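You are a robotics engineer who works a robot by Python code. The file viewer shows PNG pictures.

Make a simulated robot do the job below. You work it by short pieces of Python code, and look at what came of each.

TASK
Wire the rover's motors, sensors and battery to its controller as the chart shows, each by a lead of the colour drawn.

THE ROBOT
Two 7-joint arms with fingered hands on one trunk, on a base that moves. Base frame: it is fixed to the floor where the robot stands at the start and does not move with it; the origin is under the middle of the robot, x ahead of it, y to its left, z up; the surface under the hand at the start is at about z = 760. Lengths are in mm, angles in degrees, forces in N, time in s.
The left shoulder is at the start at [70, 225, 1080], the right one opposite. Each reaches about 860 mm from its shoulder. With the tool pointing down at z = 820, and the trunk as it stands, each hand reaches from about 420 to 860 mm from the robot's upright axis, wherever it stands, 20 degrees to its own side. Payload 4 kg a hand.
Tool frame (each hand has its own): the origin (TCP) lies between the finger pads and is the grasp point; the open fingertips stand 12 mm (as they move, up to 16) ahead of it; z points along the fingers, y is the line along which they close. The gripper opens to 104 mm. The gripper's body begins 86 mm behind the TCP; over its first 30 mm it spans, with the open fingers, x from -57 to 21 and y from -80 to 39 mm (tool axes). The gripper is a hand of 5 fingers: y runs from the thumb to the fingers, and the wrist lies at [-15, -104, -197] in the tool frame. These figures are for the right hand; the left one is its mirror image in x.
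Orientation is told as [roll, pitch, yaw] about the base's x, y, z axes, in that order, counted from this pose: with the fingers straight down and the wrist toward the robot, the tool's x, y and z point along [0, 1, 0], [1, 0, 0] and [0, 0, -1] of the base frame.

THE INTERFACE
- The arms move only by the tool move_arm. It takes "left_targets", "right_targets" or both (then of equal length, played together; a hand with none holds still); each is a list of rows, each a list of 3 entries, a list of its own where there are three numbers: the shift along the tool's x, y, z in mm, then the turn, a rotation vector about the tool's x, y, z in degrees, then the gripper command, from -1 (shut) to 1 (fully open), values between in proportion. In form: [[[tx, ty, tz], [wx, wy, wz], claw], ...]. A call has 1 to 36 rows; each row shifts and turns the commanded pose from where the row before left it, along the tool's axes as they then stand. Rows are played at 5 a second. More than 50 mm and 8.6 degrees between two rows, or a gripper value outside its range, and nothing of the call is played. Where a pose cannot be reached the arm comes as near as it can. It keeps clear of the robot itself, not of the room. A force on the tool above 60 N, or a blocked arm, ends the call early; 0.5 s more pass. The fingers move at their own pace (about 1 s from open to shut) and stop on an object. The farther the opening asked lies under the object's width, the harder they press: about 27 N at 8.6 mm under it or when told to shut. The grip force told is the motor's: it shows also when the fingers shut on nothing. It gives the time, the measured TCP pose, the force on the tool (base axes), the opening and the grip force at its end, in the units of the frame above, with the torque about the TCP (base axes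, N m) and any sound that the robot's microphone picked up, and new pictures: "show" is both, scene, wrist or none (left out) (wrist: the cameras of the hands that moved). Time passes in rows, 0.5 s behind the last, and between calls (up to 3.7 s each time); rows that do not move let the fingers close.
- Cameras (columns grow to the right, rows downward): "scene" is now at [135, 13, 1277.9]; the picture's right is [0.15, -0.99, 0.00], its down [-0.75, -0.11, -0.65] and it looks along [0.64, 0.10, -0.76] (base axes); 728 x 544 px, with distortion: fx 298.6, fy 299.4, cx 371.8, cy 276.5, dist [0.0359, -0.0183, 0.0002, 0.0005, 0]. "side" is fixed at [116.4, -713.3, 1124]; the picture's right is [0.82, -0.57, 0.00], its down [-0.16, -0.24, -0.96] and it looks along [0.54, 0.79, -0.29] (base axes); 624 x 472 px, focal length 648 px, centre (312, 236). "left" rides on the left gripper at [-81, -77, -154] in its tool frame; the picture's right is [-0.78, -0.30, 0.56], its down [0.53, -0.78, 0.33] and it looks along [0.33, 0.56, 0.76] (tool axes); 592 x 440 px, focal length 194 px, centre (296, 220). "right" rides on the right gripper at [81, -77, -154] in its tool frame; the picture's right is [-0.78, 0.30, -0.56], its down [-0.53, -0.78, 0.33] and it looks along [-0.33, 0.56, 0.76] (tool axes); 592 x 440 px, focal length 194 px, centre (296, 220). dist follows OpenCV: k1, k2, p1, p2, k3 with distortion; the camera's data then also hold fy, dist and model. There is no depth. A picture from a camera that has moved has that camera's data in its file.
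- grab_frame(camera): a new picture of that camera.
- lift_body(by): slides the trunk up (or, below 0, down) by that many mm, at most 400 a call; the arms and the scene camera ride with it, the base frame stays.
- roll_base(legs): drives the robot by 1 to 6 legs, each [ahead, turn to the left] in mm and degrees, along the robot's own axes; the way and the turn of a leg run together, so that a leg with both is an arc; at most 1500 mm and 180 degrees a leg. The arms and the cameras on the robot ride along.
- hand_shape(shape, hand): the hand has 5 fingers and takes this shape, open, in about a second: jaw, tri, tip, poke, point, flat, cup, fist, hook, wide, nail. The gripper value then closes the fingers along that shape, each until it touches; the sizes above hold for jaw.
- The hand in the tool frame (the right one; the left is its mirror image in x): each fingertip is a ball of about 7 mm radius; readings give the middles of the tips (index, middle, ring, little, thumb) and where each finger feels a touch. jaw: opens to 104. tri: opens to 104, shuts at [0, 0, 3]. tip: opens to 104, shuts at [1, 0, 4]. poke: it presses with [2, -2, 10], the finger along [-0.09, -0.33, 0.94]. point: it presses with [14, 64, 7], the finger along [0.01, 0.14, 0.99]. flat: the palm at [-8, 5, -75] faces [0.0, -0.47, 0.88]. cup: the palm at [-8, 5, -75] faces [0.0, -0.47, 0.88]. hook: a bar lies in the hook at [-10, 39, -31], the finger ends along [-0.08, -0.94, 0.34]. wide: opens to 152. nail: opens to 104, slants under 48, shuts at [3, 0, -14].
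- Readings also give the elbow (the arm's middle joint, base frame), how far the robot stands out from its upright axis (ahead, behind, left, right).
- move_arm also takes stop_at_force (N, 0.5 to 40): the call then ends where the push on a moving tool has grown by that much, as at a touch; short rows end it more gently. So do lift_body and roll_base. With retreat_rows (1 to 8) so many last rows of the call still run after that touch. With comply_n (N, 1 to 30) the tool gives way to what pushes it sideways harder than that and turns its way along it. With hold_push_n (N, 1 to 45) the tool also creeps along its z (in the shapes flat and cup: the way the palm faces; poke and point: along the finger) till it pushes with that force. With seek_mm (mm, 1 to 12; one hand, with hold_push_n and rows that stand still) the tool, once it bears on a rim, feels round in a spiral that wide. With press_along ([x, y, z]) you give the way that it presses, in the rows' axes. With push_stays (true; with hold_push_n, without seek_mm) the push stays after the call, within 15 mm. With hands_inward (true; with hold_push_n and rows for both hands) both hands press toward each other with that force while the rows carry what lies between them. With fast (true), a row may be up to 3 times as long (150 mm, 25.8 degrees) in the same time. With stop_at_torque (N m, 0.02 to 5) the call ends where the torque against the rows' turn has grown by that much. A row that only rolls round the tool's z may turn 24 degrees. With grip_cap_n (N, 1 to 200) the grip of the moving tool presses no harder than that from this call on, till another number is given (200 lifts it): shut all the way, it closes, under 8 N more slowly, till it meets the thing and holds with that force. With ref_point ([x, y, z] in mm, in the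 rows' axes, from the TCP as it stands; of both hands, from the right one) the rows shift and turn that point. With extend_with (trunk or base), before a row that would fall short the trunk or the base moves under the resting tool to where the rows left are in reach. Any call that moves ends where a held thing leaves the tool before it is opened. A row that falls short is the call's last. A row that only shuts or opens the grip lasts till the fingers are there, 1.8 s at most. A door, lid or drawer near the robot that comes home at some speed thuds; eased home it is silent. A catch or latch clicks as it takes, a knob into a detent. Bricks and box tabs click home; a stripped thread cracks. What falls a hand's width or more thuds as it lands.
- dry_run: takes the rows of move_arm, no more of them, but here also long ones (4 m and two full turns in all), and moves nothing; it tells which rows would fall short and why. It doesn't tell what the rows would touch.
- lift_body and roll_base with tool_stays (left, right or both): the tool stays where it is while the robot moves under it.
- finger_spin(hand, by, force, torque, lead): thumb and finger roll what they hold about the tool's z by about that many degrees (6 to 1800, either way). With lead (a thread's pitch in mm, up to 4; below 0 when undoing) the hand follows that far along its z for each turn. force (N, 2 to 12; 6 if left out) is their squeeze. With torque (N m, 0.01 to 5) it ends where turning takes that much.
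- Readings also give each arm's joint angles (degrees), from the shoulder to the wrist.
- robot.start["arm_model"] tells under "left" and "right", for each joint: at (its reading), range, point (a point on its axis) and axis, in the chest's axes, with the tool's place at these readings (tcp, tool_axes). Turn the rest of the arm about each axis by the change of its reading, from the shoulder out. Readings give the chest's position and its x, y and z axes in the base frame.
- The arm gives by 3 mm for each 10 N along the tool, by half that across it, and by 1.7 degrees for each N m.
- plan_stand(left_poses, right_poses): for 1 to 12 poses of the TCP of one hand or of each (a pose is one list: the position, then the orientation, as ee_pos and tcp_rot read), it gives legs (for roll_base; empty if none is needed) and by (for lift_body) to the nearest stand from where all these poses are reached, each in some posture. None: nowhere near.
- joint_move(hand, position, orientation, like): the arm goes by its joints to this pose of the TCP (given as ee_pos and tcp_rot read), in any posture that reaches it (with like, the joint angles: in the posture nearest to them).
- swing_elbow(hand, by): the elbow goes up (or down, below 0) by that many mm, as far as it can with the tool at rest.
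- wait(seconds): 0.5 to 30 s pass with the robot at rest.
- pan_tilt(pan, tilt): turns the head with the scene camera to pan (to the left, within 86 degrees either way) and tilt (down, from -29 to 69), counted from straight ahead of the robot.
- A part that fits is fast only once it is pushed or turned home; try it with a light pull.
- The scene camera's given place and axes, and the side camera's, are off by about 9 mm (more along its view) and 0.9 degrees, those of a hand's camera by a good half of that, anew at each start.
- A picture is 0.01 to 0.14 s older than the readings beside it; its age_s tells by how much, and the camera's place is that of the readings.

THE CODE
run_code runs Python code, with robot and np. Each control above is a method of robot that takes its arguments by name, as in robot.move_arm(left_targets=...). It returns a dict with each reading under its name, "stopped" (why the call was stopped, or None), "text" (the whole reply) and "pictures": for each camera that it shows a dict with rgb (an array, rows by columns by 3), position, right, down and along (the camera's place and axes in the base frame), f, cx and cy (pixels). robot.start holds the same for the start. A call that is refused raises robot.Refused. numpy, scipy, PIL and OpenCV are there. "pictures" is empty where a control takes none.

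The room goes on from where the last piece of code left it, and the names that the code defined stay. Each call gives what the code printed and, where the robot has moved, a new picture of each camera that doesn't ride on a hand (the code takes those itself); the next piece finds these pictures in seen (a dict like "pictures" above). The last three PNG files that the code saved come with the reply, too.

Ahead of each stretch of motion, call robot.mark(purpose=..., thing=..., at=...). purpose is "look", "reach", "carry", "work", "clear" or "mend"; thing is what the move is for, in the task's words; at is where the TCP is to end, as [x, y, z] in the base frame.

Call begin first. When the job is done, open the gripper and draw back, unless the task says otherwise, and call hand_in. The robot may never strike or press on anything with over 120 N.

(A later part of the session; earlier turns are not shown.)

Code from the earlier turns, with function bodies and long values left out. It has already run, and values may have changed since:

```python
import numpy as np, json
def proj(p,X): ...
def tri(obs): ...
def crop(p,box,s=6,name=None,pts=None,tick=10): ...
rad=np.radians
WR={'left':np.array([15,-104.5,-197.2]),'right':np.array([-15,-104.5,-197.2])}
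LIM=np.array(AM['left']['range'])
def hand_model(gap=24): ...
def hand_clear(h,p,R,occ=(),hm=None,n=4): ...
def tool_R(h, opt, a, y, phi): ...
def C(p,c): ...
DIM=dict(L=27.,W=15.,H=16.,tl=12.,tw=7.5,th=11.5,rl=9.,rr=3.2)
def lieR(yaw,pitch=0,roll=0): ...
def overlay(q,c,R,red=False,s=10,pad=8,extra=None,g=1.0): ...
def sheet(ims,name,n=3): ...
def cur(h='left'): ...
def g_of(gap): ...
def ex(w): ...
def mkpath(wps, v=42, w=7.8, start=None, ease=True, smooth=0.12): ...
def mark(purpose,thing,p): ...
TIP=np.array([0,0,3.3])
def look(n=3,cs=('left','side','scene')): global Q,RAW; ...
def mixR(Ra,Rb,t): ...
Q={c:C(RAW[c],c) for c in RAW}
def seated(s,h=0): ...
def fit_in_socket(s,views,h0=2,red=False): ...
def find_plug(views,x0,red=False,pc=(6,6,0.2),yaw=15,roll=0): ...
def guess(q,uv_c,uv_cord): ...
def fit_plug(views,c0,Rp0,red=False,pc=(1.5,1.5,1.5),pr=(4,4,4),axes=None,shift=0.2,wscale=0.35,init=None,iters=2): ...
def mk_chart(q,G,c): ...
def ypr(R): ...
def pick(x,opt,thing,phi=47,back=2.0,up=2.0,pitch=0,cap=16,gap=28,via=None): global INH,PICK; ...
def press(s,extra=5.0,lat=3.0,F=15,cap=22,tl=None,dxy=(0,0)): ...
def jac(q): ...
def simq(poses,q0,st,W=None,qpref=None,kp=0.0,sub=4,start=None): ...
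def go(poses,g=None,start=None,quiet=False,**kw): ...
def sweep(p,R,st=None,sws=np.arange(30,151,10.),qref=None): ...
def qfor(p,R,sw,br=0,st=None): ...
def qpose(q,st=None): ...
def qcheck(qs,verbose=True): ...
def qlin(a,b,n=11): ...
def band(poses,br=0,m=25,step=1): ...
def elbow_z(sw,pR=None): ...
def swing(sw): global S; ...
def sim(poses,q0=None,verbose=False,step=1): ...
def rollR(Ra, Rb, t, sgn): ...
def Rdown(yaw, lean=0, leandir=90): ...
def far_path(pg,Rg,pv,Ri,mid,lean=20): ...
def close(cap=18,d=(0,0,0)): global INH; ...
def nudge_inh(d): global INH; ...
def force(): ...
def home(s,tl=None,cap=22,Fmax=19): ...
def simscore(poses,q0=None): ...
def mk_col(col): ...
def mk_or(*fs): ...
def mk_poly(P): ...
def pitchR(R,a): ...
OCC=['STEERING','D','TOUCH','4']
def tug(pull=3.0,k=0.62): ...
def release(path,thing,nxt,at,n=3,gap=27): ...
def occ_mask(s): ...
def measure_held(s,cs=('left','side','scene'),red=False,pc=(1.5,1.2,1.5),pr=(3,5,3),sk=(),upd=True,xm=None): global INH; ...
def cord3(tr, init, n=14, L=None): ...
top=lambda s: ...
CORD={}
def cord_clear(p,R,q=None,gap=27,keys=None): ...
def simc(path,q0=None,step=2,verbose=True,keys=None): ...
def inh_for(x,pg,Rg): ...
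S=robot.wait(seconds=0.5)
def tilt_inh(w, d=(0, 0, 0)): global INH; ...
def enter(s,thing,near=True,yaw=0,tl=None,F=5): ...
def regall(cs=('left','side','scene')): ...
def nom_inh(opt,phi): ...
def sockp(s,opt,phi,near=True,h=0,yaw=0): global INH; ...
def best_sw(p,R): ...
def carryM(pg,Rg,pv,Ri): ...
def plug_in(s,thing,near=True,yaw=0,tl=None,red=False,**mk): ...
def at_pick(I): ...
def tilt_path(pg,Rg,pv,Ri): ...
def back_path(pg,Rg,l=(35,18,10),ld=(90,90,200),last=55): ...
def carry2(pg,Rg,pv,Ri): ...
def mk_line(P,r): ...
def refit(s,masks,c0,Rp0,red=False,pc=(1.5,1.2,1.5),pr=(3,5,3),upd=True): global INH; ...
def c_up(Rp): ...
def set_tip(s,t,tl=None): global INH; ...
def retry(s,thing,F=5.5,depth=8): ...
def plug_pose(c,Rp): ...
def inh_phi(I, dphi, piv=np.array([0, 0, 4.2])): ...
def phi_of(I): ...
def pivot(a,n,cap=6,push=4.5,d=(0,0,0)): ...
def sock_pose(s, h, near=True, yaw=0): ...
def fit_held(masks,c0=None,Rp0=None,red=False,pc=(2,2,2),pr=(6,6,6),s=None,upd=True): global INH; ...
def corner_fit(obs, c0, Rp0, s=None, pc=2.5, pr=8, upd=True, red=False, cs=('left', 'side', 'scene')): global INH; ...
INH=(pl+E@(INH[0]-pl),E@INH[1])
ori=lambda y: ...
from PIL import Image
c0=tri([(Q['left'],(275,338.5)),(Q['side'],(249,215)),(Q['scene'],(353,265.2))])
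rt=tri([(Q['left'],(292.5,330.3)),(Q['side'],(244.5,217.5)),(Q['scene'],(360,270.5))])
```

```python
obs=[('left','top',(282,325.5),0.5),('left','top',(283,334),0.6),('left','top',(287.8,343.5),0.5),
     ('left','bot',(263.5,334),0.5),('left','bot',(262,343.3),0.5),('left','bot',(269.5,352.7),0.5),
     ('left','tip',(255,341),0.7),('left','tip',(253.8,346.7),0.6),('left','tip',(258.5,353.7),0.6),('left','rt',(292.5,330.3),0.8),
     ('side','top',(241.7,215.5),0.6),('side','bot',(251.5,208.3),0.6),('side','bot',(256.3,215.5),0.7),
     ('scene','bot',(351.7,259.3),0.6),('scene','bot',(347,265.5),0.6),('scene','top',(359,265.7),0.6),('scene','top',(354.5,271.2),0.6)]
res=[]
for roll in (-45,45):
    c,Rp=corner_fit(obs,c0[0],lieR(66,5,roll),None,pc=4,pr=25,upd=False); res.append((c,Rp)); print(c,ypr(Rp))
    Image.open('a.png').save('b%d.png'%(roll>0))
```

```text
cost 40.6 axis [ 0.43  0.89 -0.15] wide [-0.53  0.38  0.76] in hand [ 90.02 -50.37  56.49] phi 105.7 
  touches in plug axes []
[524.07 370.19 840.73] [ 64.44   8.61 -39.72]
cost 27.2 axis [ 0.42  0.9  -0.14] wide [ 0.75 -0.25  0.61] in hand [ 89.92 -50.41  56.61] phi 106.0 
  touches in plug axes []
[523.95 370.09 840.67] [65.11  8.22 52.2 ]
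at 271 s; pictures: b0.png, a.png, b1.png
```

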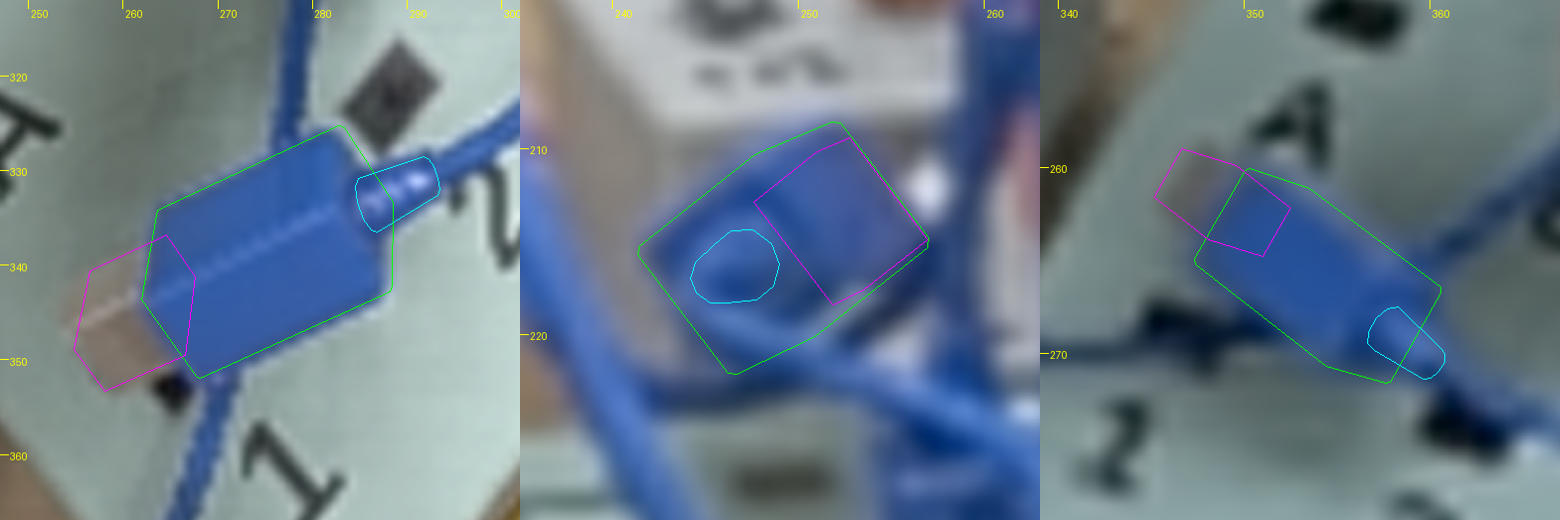

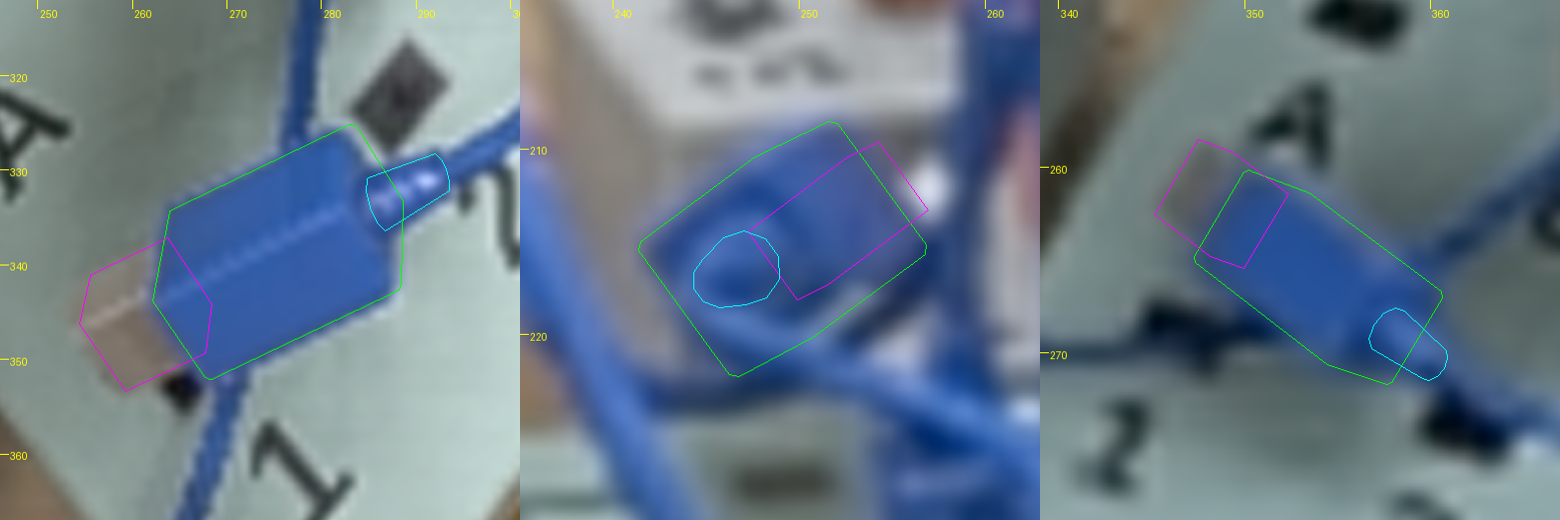

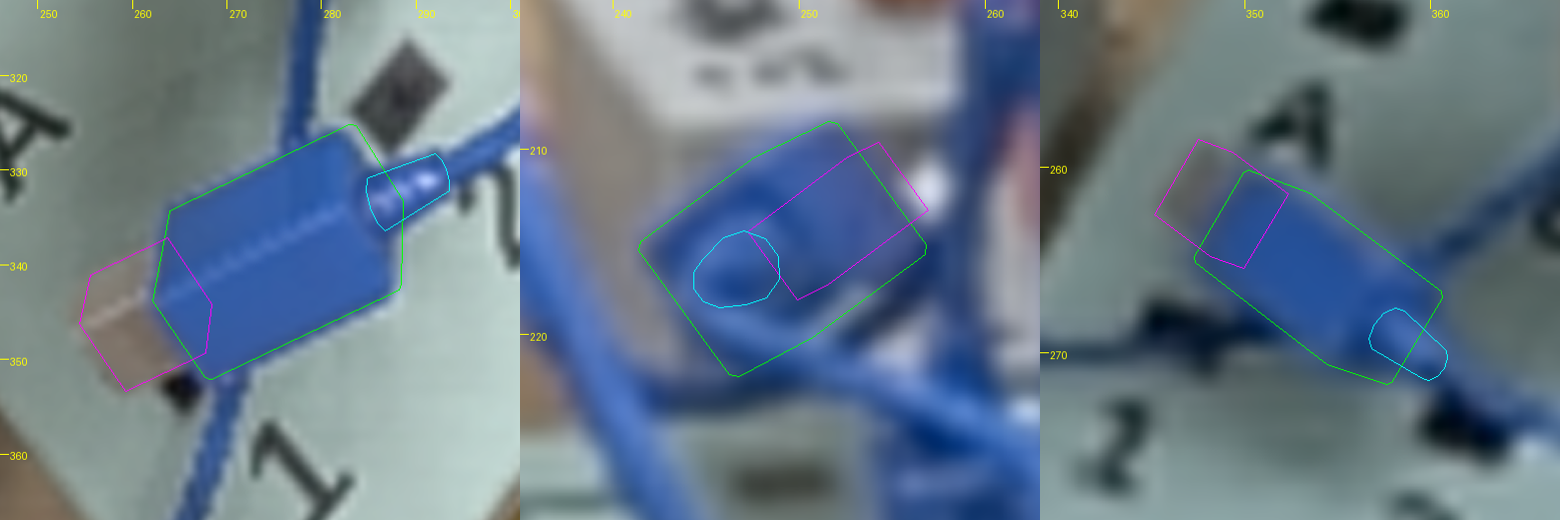

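```python
PC,PR=res[1]
crop(RAW['left'],(200,140,520,440),4,'a.png',tick=10)
crop(RAW['side'],(190,130,350,330),6,'b.png',tick=10)
crop(RAW['scene'],(255,185,515,335),5,'c.png',tick=10)
```

```text
at 271 s; pictures: a.png, b.png, c.png
```

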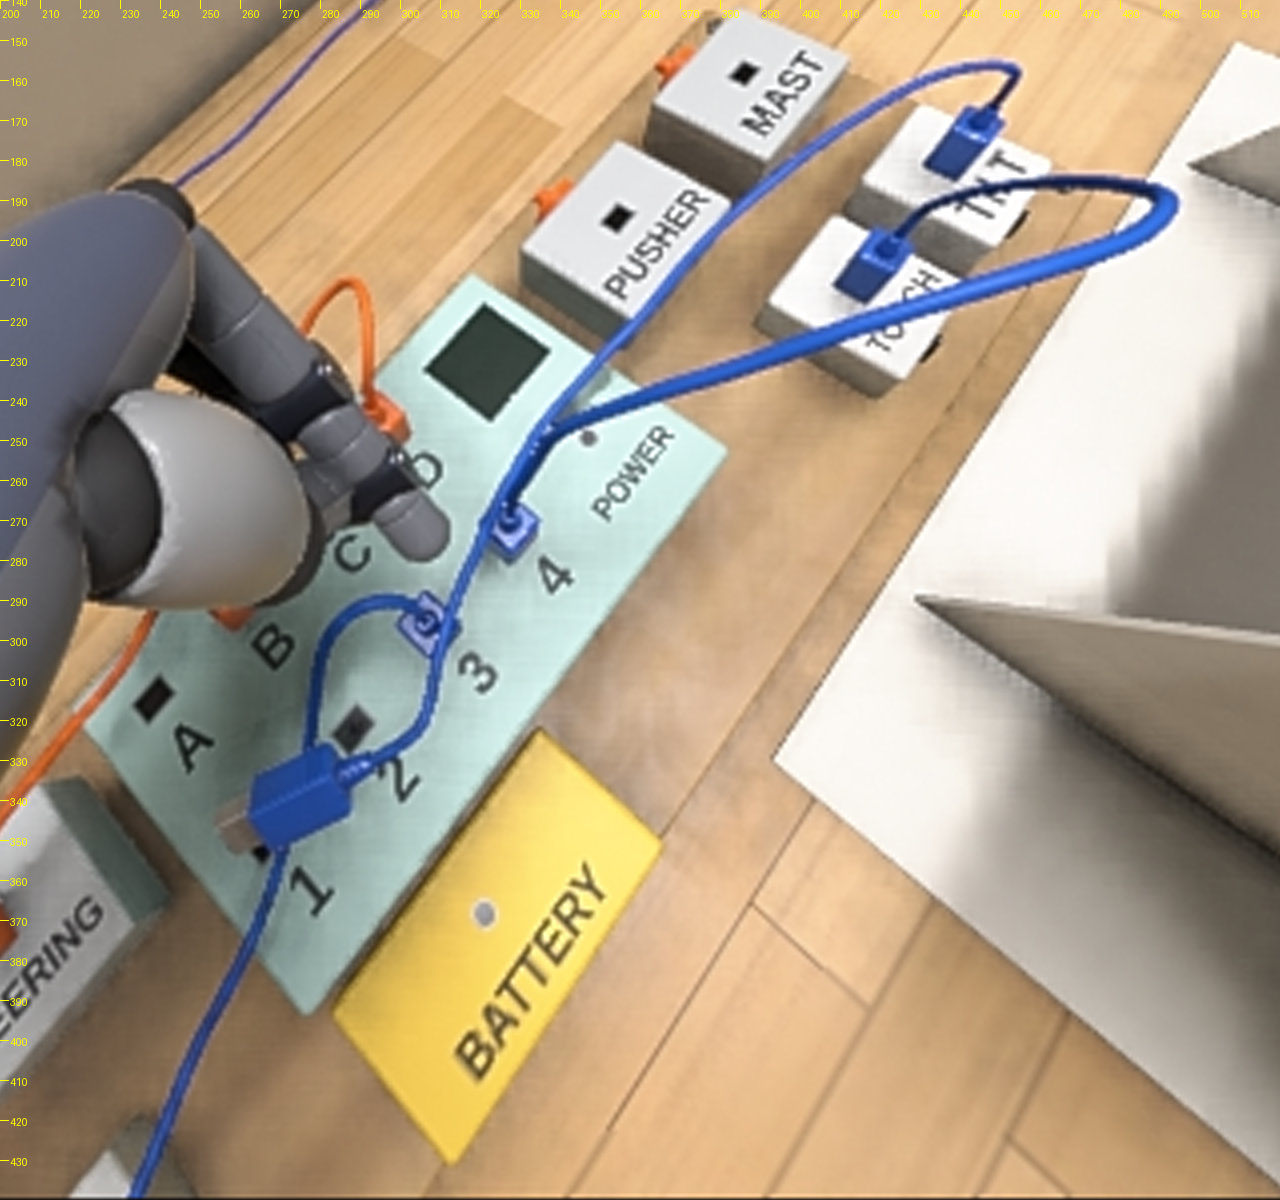

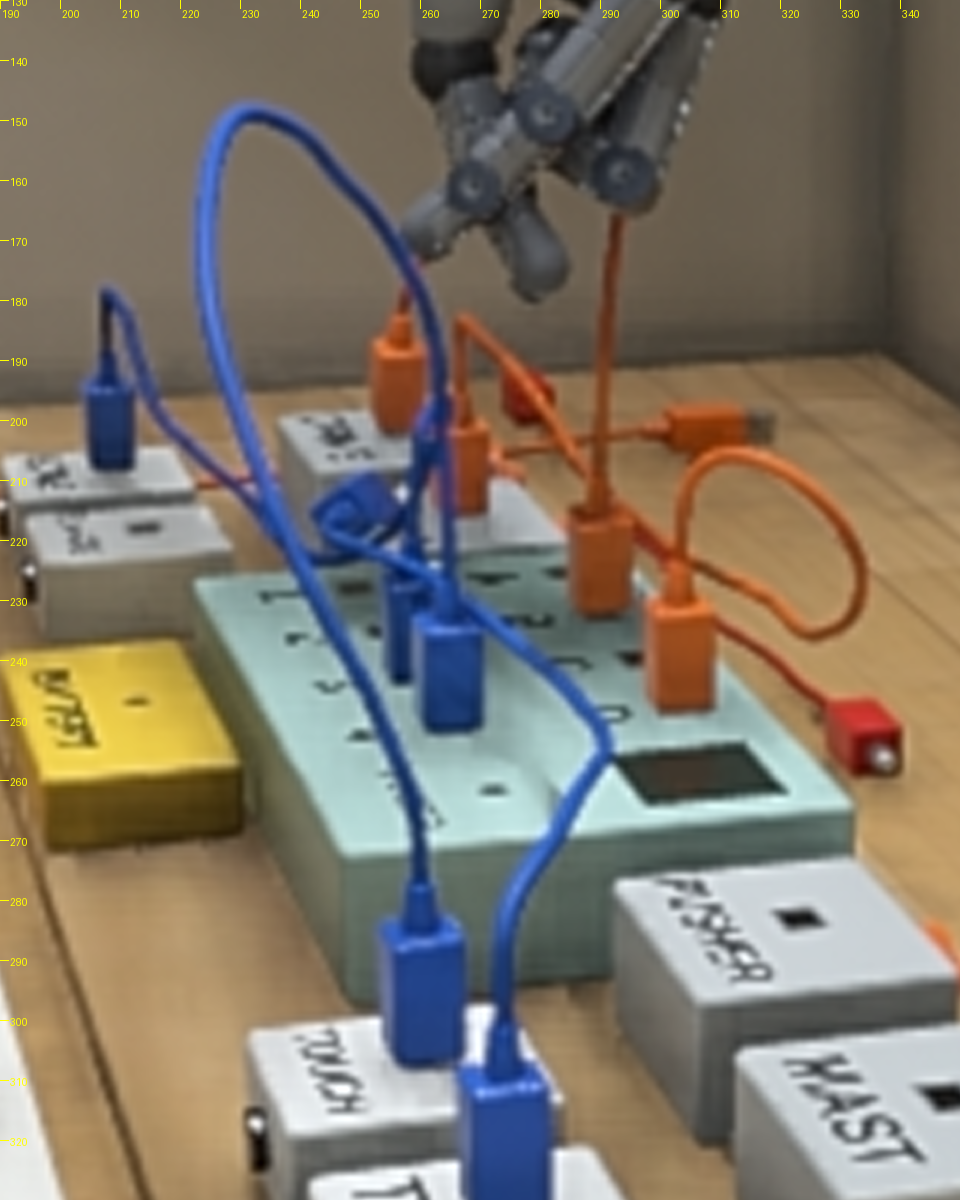

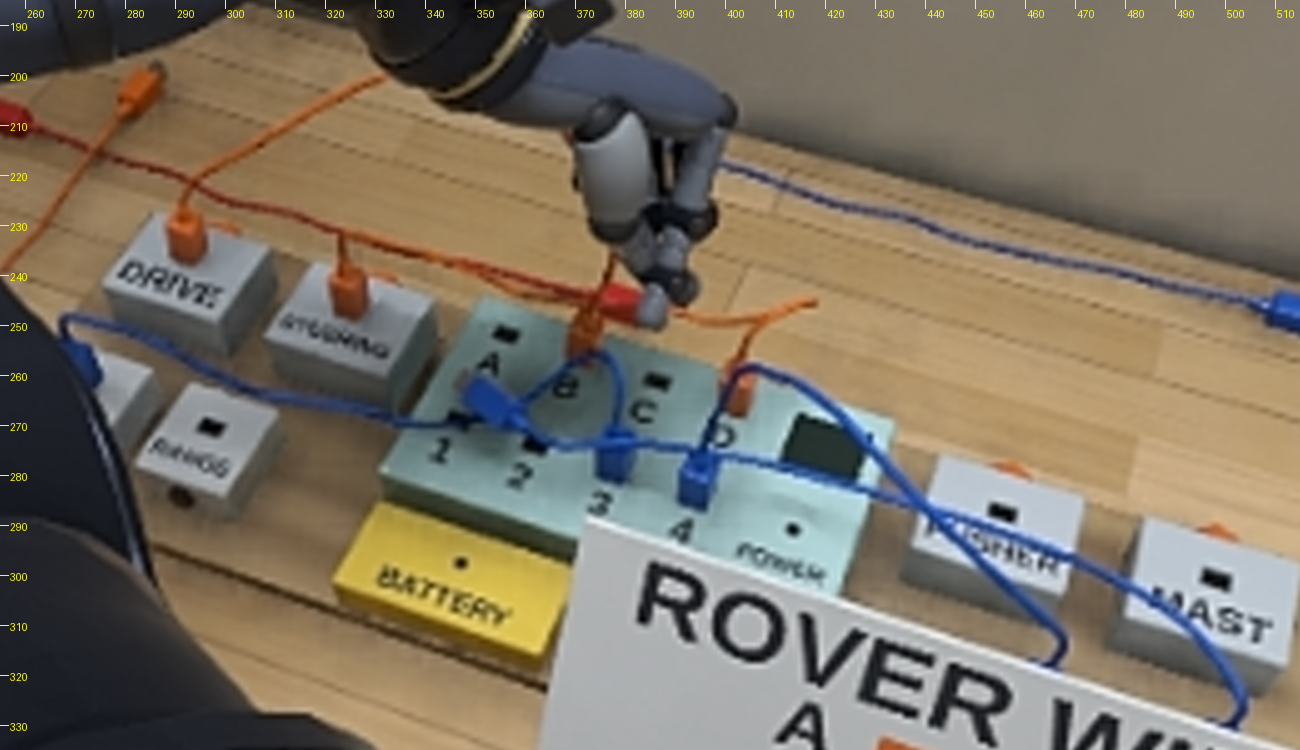

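```python
t3=[(Q['left'],[(300,290.5),(293,290),(286,293),(281,300),(279,310),(278,320),(277,327),(270,353),(267,362),(262,375),(256,388),(249,402),(242,420),(234,437)]),
    (Q['side'],[(258,218),(259,208),(261,201),(258,213),(254,219),(248,222.5),(242,223.5),(236,220),(230,212),(222,205),(216,197),(213,188),(211,181),(208,178.5),(207.5,187)]),
    (Q['scene'],[(378,270),(378.5,262),(377,257),(373,255.5),(368,258),(360,264.5),(345,269.5),(336,269.7),(325,266.5),(312,265),(302,262),(290,255),(278,250),(269,248.5),(267.5,251)])]
CORD['3']=cord3(t3,[top('3'),(534,313,868),(540,330,868),(533,355,845),(520,385,828),(505,440,825),(495,520,842),(487,575,862),top('EDGE')],n=22)
t2=[(Q['left'],[(299,326.5),(305,322),(308,314),(309.5,303),(313,290),(319,277),(326,264),(334,250),(350,230),(370,207),(390,186),(410,170),(430,159),(447,156),(454,158),(450,165)]),
    (Q['side'],[(247,220),(255,223),(263,226.5),(270,232),(280,240),(288,248),(291,255),(285,265),(278,276),(274.5,286),(273.5,299)]),
    (Q['scene'],[(364,273.3),(370,274),(380,273.3),(395,275),(410,278),(430,283.5),(450,290),(470,297),(485,305),(497,314),(503,324),(502,329)])]
CORD['2']=cord3(t2,[PC-PR[:,0]*22,(512,335,843),(522,310,842),(533,268,842),(535,170,850),(510,60,868),(487,25,862),top('TILT')],n=22)
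print(CORD['3'][:66:3].round()); print(((CORD['3'][24:50:2]-PC)@PR).round(1)); print(CORD['2'][::8].round()); print(CORD['B'][::6].round())
```

```text
cord length 366 cost 2.6
cord length 374 cost 3.0
[[528. 310. 849.]
 [527. 309. 857.]
 [530. 309. 866.]
 [535. 311. 873.]
 [539. 316. 878.]
 [542. 323. 880.]
 [541. 331. 878.]
 [539. 337. 874.]
 [537. 342. 867.]
 [536. 346. 860.]
 [535. 350. 852.]
 [534. 354. 846.]
 [532. 360. 839.]
 [530. 366. 834.]
 [527. 373. 830.]
 [525. 380. 826.]
 [522. 387. 823.]
 [519. 394. 820.]
 [516. 402. 819.]
 [513. 410. 818.]
 [511. 417. 820.]
 [508. 425. 822.]]
[[-23.5   4.   33. ]
 [-20.8   1.7  28.7]
 [-18.   -1.1  24.8]
 [-15.   -3.9  21. ]
 [-12.   -6.3  17. ]
 [ -9.   -7.9  12.6]
 [ -5.7  -9.    8.1]
 [ -2.3  -9.5   3.7]
 [  1.3  -9.5  -0.5]
 [  5.1  -9.1  -4.6]
 [  8.9  -8.5  -8.6]
 [ 12.7  -7.8 -12.5]
 [ 16.6  -6.8 -16.4]]
[[515. 350. 844.]
 [511. 328. 846.]
 [521. 308. 845.]
 [529. 286. 846.]
 [533. 263. 844.]
 [537. 241. 844.]
 [538. 217. 846.]
 [537. 194. 848.]
 [535. 171. 851.]
 [534. 148. 853.]
 [533. 126. 857.]
 [527. 104. 859.]
 [525.  81. 860.]
 [516.  61. 864.]
 [503.  45. 869.]
 [491.  27. 863.]
 [484.  19. 846.]]
[[588. 352. 849.]
 [586. 340. 874.]
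 [586. 335. 901.]
 [591. 340. 928.]
 [601. 358. 944.]
 [616. 380. 952.]
 [622. 406. 958.]
 [621. 433. 953.]
 [620. 458. 941.]
 [615. 481. 927.]
 [605. 503. 913.]
 [593. 523. 898.]
 [585. 543. 881.]
 [580. 562. 861.]]
at 271 s; pictures: none, as the robot has not moved
```

```python
def gpose(c,Rp,opt,ysign,phi,back=2.0,side=0.0,k=2,th=0):
    a=Rp[:,0]; y=ex(a*rad(th))@Rp[:,k]*ysign; R=tool_R('left',opt,a,y,phi); n=-(R[:,2]-a*(a@R[:,2])); n/=np.linalg.norm(n)
    return c-a*back+n*side-R@TIP,R
INH_old=INH
for phi in (40,47,55,62):
    pg,Rg=gpose(PC,PR,2,-1,phi,2,0.5); print('phi',phi,pg.round(),'z',Rg[:,2],'wrist',(pg+Rg@WR['left']).round()); print(' ',hand_clear('left',pg,Rg,OCC,hand_model(24),2),cord_clear(pg,Rg,None,24)[:3]); best_sw(pg,Rg)
```

```text
phi 40 [521. 367. 843.] z [ 0.65  0.46 -0.61] wrist [ 474.  238. 1020.]
  [(11.2, 'tips', 'ctl'), (17.3, 'fingers', 'ctl')] [(-4, '4', 'wrist'), (3, '3', 'tips'), (5, '2', 'curled')]
phi 47 [521. 367. 844.] z [ 0.66  0.35 -0.67] wrist [ 471.  259. 1033.]
  [(11.2, 'tips', 'ctl'), (18.0, 'fingers', 'ctl')] [(3, '3', 'tips'), (9, '2', 'curled'), (19, '4', 'wrist')]
phi 55 [521. 368. 844.] z [ 0.66  0.22 -0.72] wrist [ 469.  284. 1045.]
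  [(11.2, 'tips', 'ctl'), (18.5, 'fingers', 'ctl')] [(3, '3', 'tips'), (14, '2', 'curled'), (42, '4', 'flange')]
phi 62 [521. 368. 844.] z [ 0.64  0.1  -0.76] wrist [ 470.  307. 1053.]
  [(11.2, 'tips', 'ctl'), (18.9, 'fingers', 'ctl')] [(3, '3', 'tips'), (18, '2', 'curled'), (43, 'B', 'tips')]
at 271 s; pictures: none, as the robot has not moved
```

```python
print(LIM.T)
for phi in (50,57):
    pg,Rg=gpose(PC,PR,2,-1,phi,2,0.5); print('phi',phi,best_sw(pg,Rg)); sweep(pg,Rg,sws=np.arange(20,131,15.))
    INH=(Rg.T@(PC-pg),Rg.T@PR)
    ps,Rs=sock_pose('2',0,True,-90); print(' insert',ps.round(),Rs[:,2],Rs[:,1],(ps+Rs@WR['left']).round(),hand_clear('left',ps,Rs,OCC,hand_model(15),3),cord_clear(ps,Rs,None,15)[:4]); sweep(ps,Rs,sws=np.arange(20,131,15.))
```

```text
[[ -66.  -23. -147.    2. -164. -115. -172.]
 [ 170.  147.  147.  144.  164.  115.  172.]]
phi 50 (70, 110)
  sw 20 room 7 body 62 [  -6.   21.    6.  119.   -2. -121. -158.] [178. 121.  22.]
  sw 35 room 20 body 90 [  -6.   33.   -3.  119.   13. -120. -143.] [-167.  120.   37.]
  sw 50 room 33 body 114 [  -4.   46.  -12.  119.   26. -115. -129.] [-154.  115.   51.]
  sw 65 room 39 body 132 [   3.   58.  -25.  119.   38. -108. -116.] [-142.  108.   64.]
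  sw 80 room 45 body 143 [  19.   68.  -48.  119.   47.  -99. -106.] [-133.   99.   74.]
  sw 95 room 46 body 147 [ 54.  72. -89. 119.  55. -89. -98.] [-125.   89.   82.]
  sw 110 room 46 body 145 [  89.   68. -131.  119.   61.  -78.  -91.] [-119.   78.   89.]
  sw 125 room 46 body 136 [ 106.   58. -154.  119.   66.  -66.  -85.] [-114.   66.   95.]
 insert [525. 352. 830.] [ 0.77  0.   -0.64] [ 0. -1.  0.] [383. 456. 968.] [(9.1, 'tips', 'ctl'), (9.5, 'fingers', 'plug3'), (10.1, 'tips', 'plug3')] [(-5, '2', 'fingers'), (-4, '3', 'tips'), (49, '4', 'curled'), (57, 'B', 'tips')]
  sw 20 room 142 body 38 [ -31.    9.   39.  117.   72.  -57. -120.] [-108.   57.   60.]
  sw 35 room 147 body 62 [ -38.   19.   32.  117.   76.  -44. -116.] [-104.   44.   64.]
  sw 50 room 147 body 87 [ -45.   30.   27.  117.   80.  -31. -111.] [-100.   31.   69.]
  sw 65 room 147 body 109 [ -51.   41.   22.  117.   82.  -18. -106.] [-98.  18.  74.]
  sw 80 room 147 body 129 [-57.  53.  18. 117.  80.  -5. -97.] [-100.    5.   83.]
  sw 95 room 141 body 144 [-64.  65.  16. 117. -82.  -8.  73.] [  98.    8. -107.]
  sw 110 room 146 body 153 [-75.  77.  17. 117. -82. -21.  80.] [  98.   21. -100.]
  sw 125 room 147 body 157 [-144.   87.   78.  117.  -79.  -34.   85.] [101.  34. -95.]
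phi 57 (60, 110)
  sw 20 room 21 body 65 [  -7.   21.   10.  121.    5. -120. -162.] [-175.  120.   18.]
  sw 35 room 35 body 92 [  -9.   34.    3.  121.   19. -117. -147.] [-161.  117.   33.]
  sw 50 room 44 body 116 [  -8.   47.   -6.  121.   31. -111. -134.] [-149.  111.   46.]
  sw 65 room 50 body 134 [  -4.   59.  -17.  121.   41. -103. -123.] [-139.  103.   57.]
  sw 80 room 52 body 146 [  10.   70.  -38.  121.   49.  -94. -113.] [-131.   94.   67.]
  sw 95 room 52 body 151 [  50.   77.  -84.  121.   56.  -83. -105.] [-124.   83.   75.]
  sw 110 room 52 body 148 [  95.   72. -137.  121.   61.  -72.  -98.] [-119.   72.   82.]
  sw 125 room 52 body 140 [ 112.   61. -160.  121.   65.  -60.  -91.] [-115.   60.   89.]
 insert [524. 352. 830.] [ 0.84  0.   -0.54] [ 0. -1.  0.] [367. 456. 950.] [(9.1, 'tips', 'ctl'), (9.8, 'fingers', 'plug3'), (10.3, 'tips', 'plug3')] [(-4, '3', 'tips'), (-2, '2', 'fingers'), (50, '4', 'curled'), (57, 'B', 'tips')]
  sw 20 room 140 body 32 [ -33.    6.   38.  116.   78.  -51. -132.] [-102.   51.   48.]
  sw 35 room 140 body 56 [ -40.   17.   31.  116.   83.  -38. -129.] [-97.  38.  51.]
  sw 50 room 140 body 81 [ -46.   28.   25.  116.   89.  -25. -127.] [-91.  25.  53.]
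  sw 65 room 140 body 105 [ -52.   39.   20.  116.   98.  -12. -129.] [-82.  12.  51.]
  sw 80 room 140 body 125 [ -57.   51.   15.  116. -149.   -3.  125.] [ 31.   3. -55.]
  sw 95 room 140 body 141 [-62.  63.  10. 116. -95. -15.  79.] [  85.   15. -101.]
  sw 110 room 140 body 152 [-67.  75.   7. 116. -87. -28.  78.] [  93.   28. -102.]
  sw 125 room 140 body 157 [-77.  87.   9. 116. -82. -41.  80.] [  98.   41. -100.]
at 271 s; pictures: none, as the robot has not moved
```

```python
t4=[(Q['left'],[(327,268),(331,257),(337,247),(350,242),(380,233),(410,224),(440,214),(470,204),(488,197),(493,190),(483,186),(463,185),(443,187),(430,192),(423,199)]),
    (Q['side'],[(264.5,228),(264.5,210),(263.5,195),(261,180),(255,168),(245,156),(237,150),(231,148.5),(226,153),(224,168),(225.5,187),(231,207),(240,228),(250,248),(257,265),(260,278)]),
    (Q['scene'],[(395,273),(398,266),(402,259),(407,258.5),(418,264),(430,275),(443,289),(457,303),(466,312),(465,317)])]
CORD['4']=cord3(t4,CORD['4'] if np.linalg.norm(CORD['4'][0]-top('4'))<5 else CORD['4'][::-1],n=16); print(CORD['4'][::8].round())
pg,Rg=gpose(PC,PR,2,-1,54,2,0.5)
p,R=cur(); dirn=np.array([-0.55,0.1,0.83]); pre=pg+dirn*38
path=mkpath([((528,325,930),mixR(R,Rg,0.35)),((508,355,912),mixR(R,Rg,0.8)),(pre,Rg)],v=25,w=7.8)
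qs=simc(path,step=2)
```

```text
cord length 380 cost 5.7
[[528. 268. 849.]
 [527. 265. 881.]
 [525. 258. 911.]
 [514. 248. 939.]
 [497. 233. 962.]
 [478. 213. 978.]
 [462. 186. 978.]
 [455. 159. 962.]
 [453. 135. 942.]
 [458. 115. 917.]
 [466.  96. 892.]
 [479.  90. 864.]]
n=23 room 44@22 body 147 joint 13(j6)@18 hand (41.6, 'wrist', 'chart')@22 max dq 11 end sw 83 [  14.   74.  -42.  128.   52.  -98. -106.]
cords (9, 'B', 'curled') @ 0
  0 [546. 293. 925.] sw 72 [-34.  70.  23. 113.  87. -52.  12.] (68.9, 'tips', 'plug3') (9, 'B', 'curled')
  2 [541. 303. 927.] sw 75 [-30.  75.  19. 110.  96. -56.  -5.] (72.1, 'tips', 'plug3') (16, 'B', 'curled')
  4 [536. 312. 929.] sw 81 [-24.  81.  11. 107. 103. -59. -20.] (69.8, 'tips', 'plug3') (22, 'B', 'curled')
  6 [531. 321. 930.] sw 81 [ -4.  82.  -7. 106. 103. -67. -32.] (67.9, 'tips', 'plug3') (29, 'B', 'curled')
  8 [526. 328. 930.] sw 74 [  6.  77. -13. 106.  97. -79. -41.] (66.6, 'tips', 'plug3') (37, '3', 'tips')
  10 [522. 334. 928.] sw 71 [ 13.  74. -18. 107.  92. -88. -51.] (64.5, 'tips', 'plug3') (35, '4', 'curled')
  12 [518. 340. 925.] sw 70 [ 17.  72. -22. 110.  87. -94. -60.] (62.7, 'tips', 'plug3') (32, '4', 'curled')
  14 [514. 346. 921.] sw 71 [ 19.  71. -26. 113.  82. -99. -70.] (61.8, 'tips', 'plug3') (17, '4', 'palm')
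  16 [510. 352. 915.] sw 72 [  20.   71.  -30.  117.   76. -102.  -79.] (62.4, 'tips', 'plug3') (18, '4', 'palm')
  18 [506. 358. 907.] sw 75 [  19.   72.  -34.  122.   69. -102.  -89.] (64.3, 'tips', 'plug3') (36, '4', 'palm')
  20 [502. 366. 890.] sw 80 [  17.   73.  -38.  126.   60. -100.  -99.] (57.9, 'tips', 'ctl') (34, '3', 'tips')
  22 [500. 371. 875.] sw 83 [  14.   74.  -42.  128.   52.  -98. -106.] (41.6, 'wrist', 'chart') (27, '3', 'tips')
  22 [500. 371. 875.] sw 83 [  14.   74.  -42.  128.   52.  -98. -106.] (41.6, 'wrist', 'chart') (27, '3', 'tips')
at 271 s; pictures: none, as the robot has not moved
```

```python
mark('mend','blue lead plug for socket 2',pre)
go(path,g_of(27),grip_cap_n=18)
look(5); regall()
obs0=None
sheet([overlay(Q[k],PC,PR,False,pad=25 if k=='left' else 14,s=6,g=1.2) for k in ('left','side','scene')],'a.png')
Image.fromarray(np.clip(RAW['left']['rgb'],0,255).astype(np.uint8)).resize((1184,880),Image.BICUBIC).save('b.png')
```

```text
t 276.5 stop: None | p [501.32 370.71 875.8 ] F [ 0.   -0.32  0.5 ] Tq [-0.01  0.01  0.03] gap 25.3 gf 0.0 
  q [15.0, 74.6, -43.0, 128.0, 52.5, -97.3, -106.0] sw 83 arm clear 45 chest z 1238.3 tips [0.9, 20.2, 4.3] [0.3, -21.8, 3.6]
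   left joints allow a turn about the tool's z of : [80.0, -200.0]
  err [ 1.52 -0.79  0.55] [ 0.03 -0.07 -0.11]
at 276 s; pictures: scene, side, a.png, b.png
```

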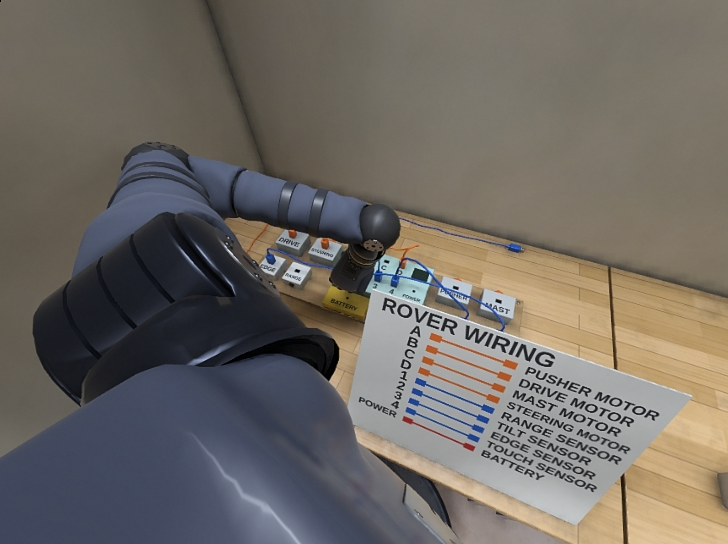

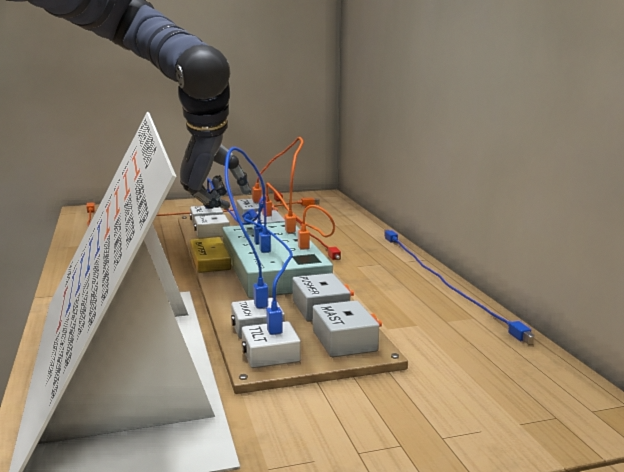

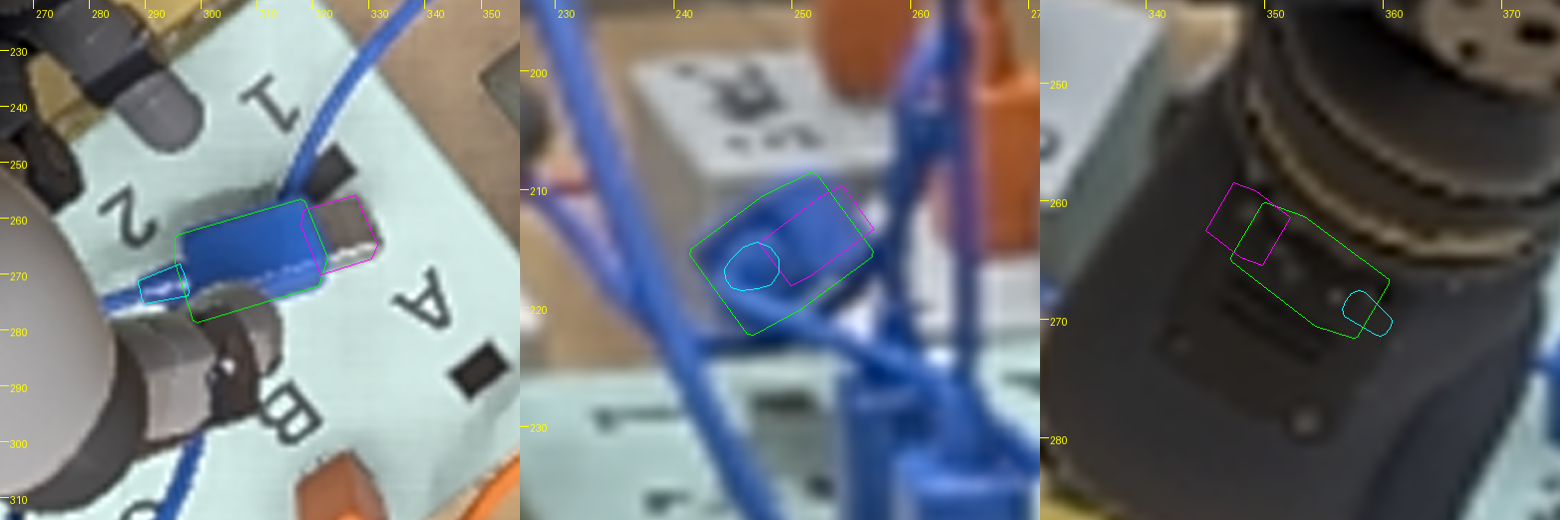

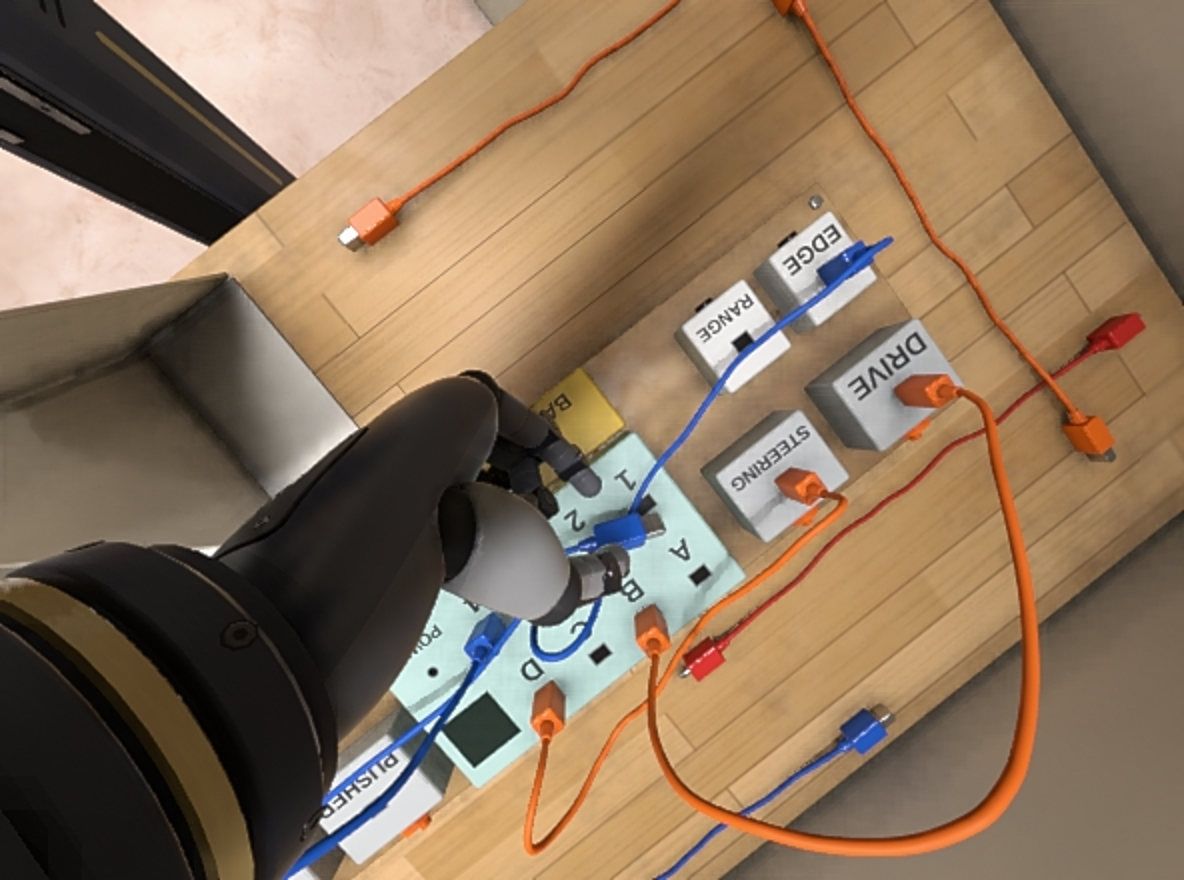

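```python
q0=C(RAW['left'],'left'); q1=Q['left']
M=lambda q:np.array([q['right'],q['down'],q['along']])
PCt=np.array(q0['position'])+M(q0).T@(M(q1)@(PC-np.array(q1['position']))); print('plug by the hand camera alone',PCt-PC)
tgt=PC+0.5*(PCt-PC)-PR[:,0]*2+PR[:,1]*0.7
pg=tgt-Rg@np.array([0.6,-1.0,3.9]); print(pg)
mark('mend','blue lead plug for socket 2',pg)
go(mkpath([(pg+PR[:,1]*14,Rg),(pg-[0.6,-0.3,0.2],Rg)],v=7),g_of(27))
look(4); regall()
p,R=cur(); tips=[p+R@np.array(t) for t in (S['left_fingertips'][0],S['left_fingertips'][4])] if 'left_fingertips' in S else None
print([k for k in S if 'tip' in k])
sheet([overlay(Q[k],PC,PR,False,pad=25 if k=='left' else 14,s=6,g=1.2) for k in ('left','side')],'a.png')
```

```text
plug by the hand camera alone [ 0.28  1.25 -0.98]
[519.61 369.07 843.4 ]
t 278.3 stop: None | p [517.98 369.43 841.7 ] F [-0.13  0.38  0.1 ] Tq [-0.    0.04 -0.01] gap 25.3 gf 0.1 
  q [14.9, 70.7, -45.0, 121.2, 48.6, -94.8, -109.0] sw 82 arm clear 46 chest z 1238.3 tips [0.9, 20.2, 4.3] [0.3, -21.8, 3.6]
   left joints allow a turn about the tool's z of : [90.0, -70.0]
  err [-1.03  0.06 -1.5 ] [ 0.1  -0.1  -0.05]
['left_fingertips', 'right_fingertips']
at 278 s; pictures: scene, side, a.png
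```

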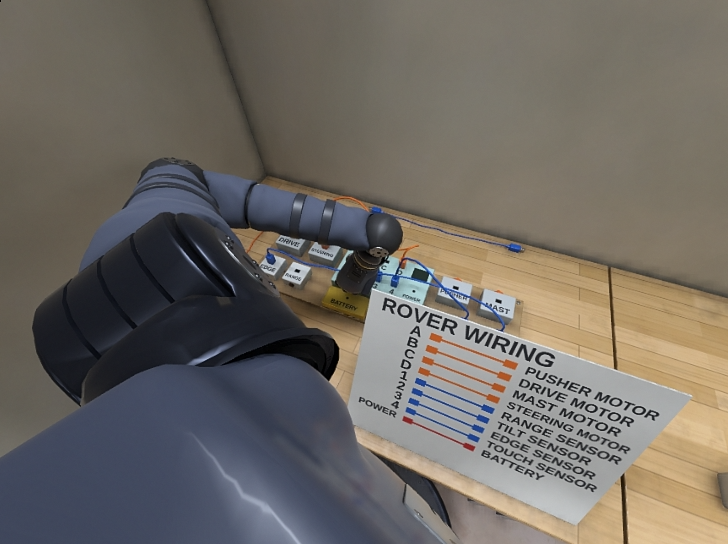

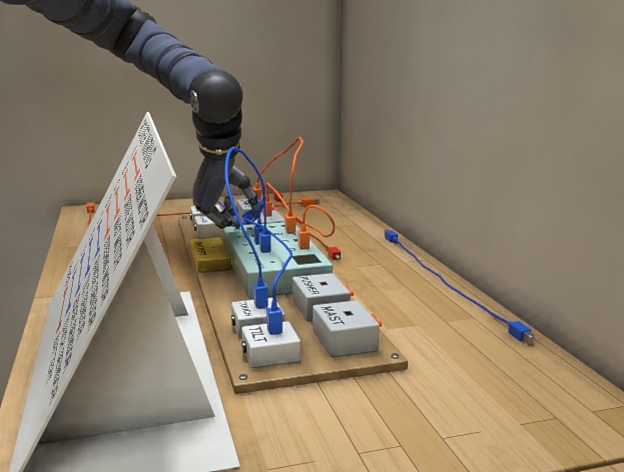

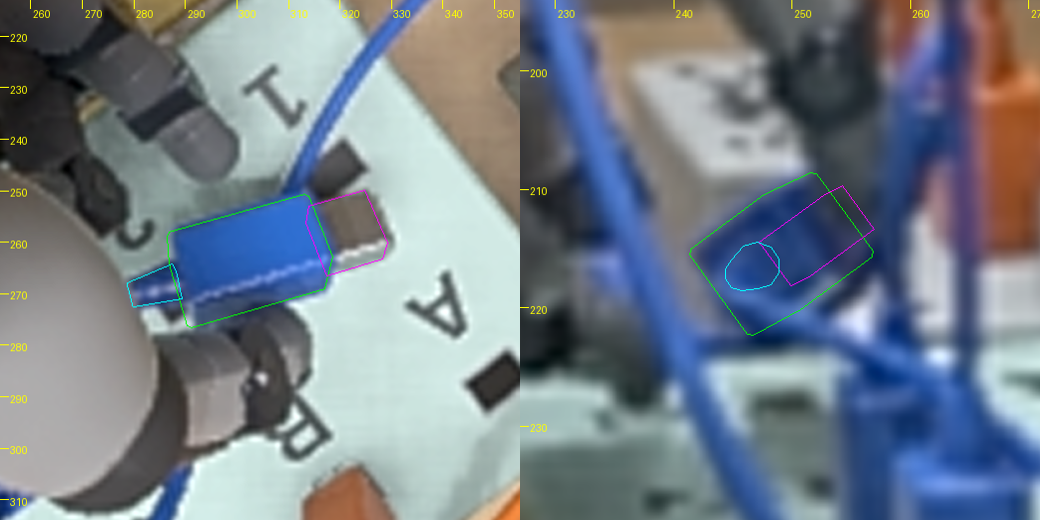

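```python
q0=C(RAW['left'],'left'); q1=Q['left']
PCt=np.array(q0['position'])+M(q0).T@(M(q1)@(PC-np.array(q1['position']))); print(PCt-PC)
for cc in (PC,PCt): print([((t-cc)@PR).round(1) for t in tips])
print('tip px',[proj(q0,t) for t in tips],[proj(Q['side'],t) for t in tips])
crop(RAW['left'],(265,220,340,305),10,'a.png',pts=[proj(q0,t) for t in tips],tick=5)
crop(RAW['side'],(220,190,275,240),14,'b.png',pts=[proj(Q['side'],t) for t in tips],tick=5)
```

```text
[ 0.68 -0.16 -0.04]
[array([ -1.4,  -0.4, -23.9]), array([-1.4,  0.5, 18.1])]
[array([ -1.5,   0. , -24.4]), array([-1.5,  1. , 17.6])]
tip px [array([293.48, 242.71]), array([306.61, 281.06])] [array([237.83, 224.04]), array([257.43, 208.85])]
at 278 s; pictures: a.png, b.png
```

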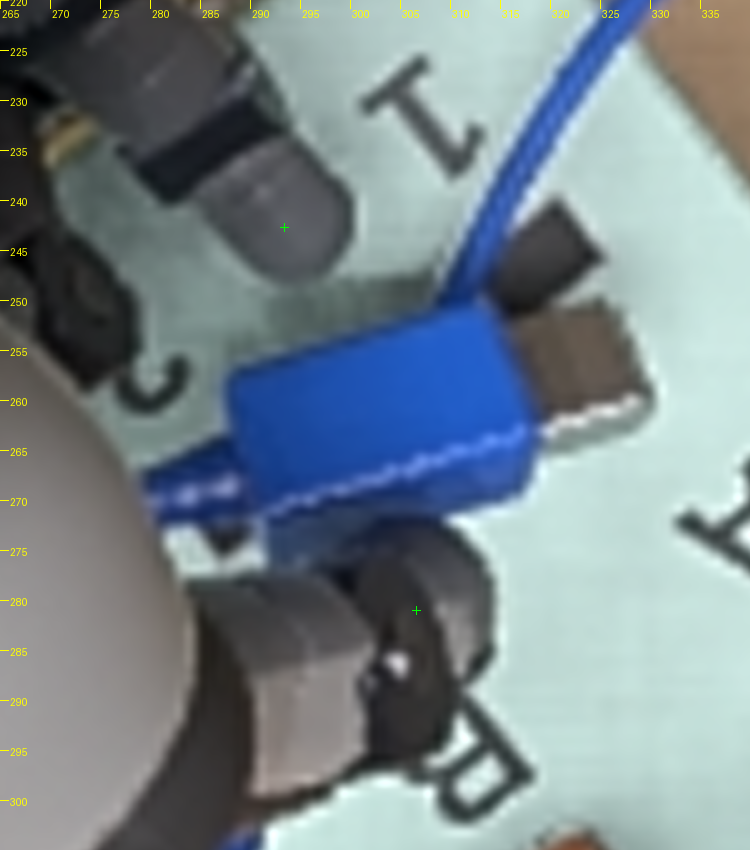

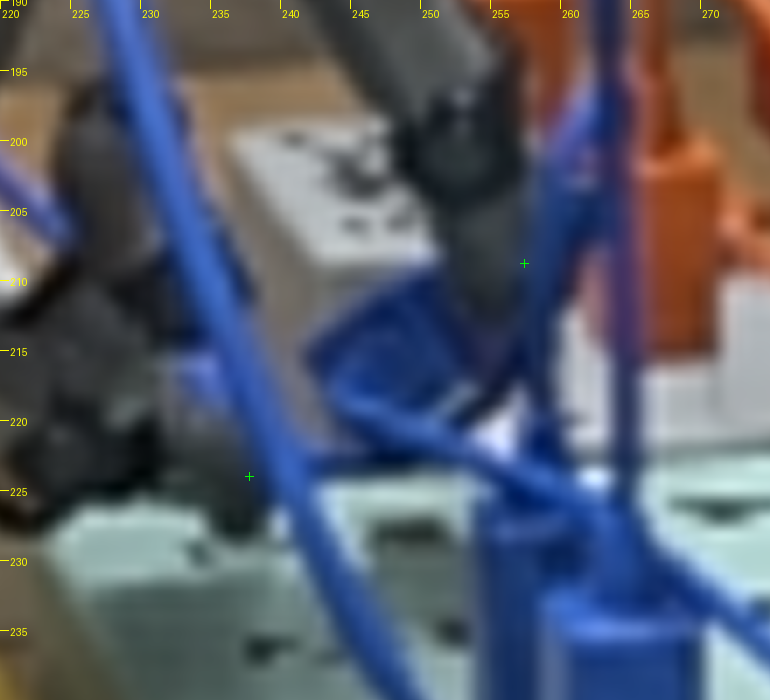

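```python
pt=np.array([521.2,368.5,844.8])
go([(pt,Rg)]*2,g_of(21),quiet=True); p,R=cur(); tips=[p+R@np.array(t) for t in (S['left_fingertips'][0],S['left_fingertips'][4])]; tt=[((t-PCt)@PR).round(1) for t in tips]; print(tt)
mid=(tt[0]+tt[1])/2
if abs(mid[1])<2 and abs(mid[2])<2.5:
    go([(pt,Rg)]*3,-1,grip_cap_n=16)
look(4); regall()
sheet([overlay(Q[k],PC,PR,False,pad=25 if k=='left' else 14,s=7,g=1.2) for k in ('left','side')],'a.png')
```

```text
[array([  1.4,   2.3, -17.1]), array([-0.9,  2.9, 17.9])]
at 279 s; pictures: scene, side, a.png
```

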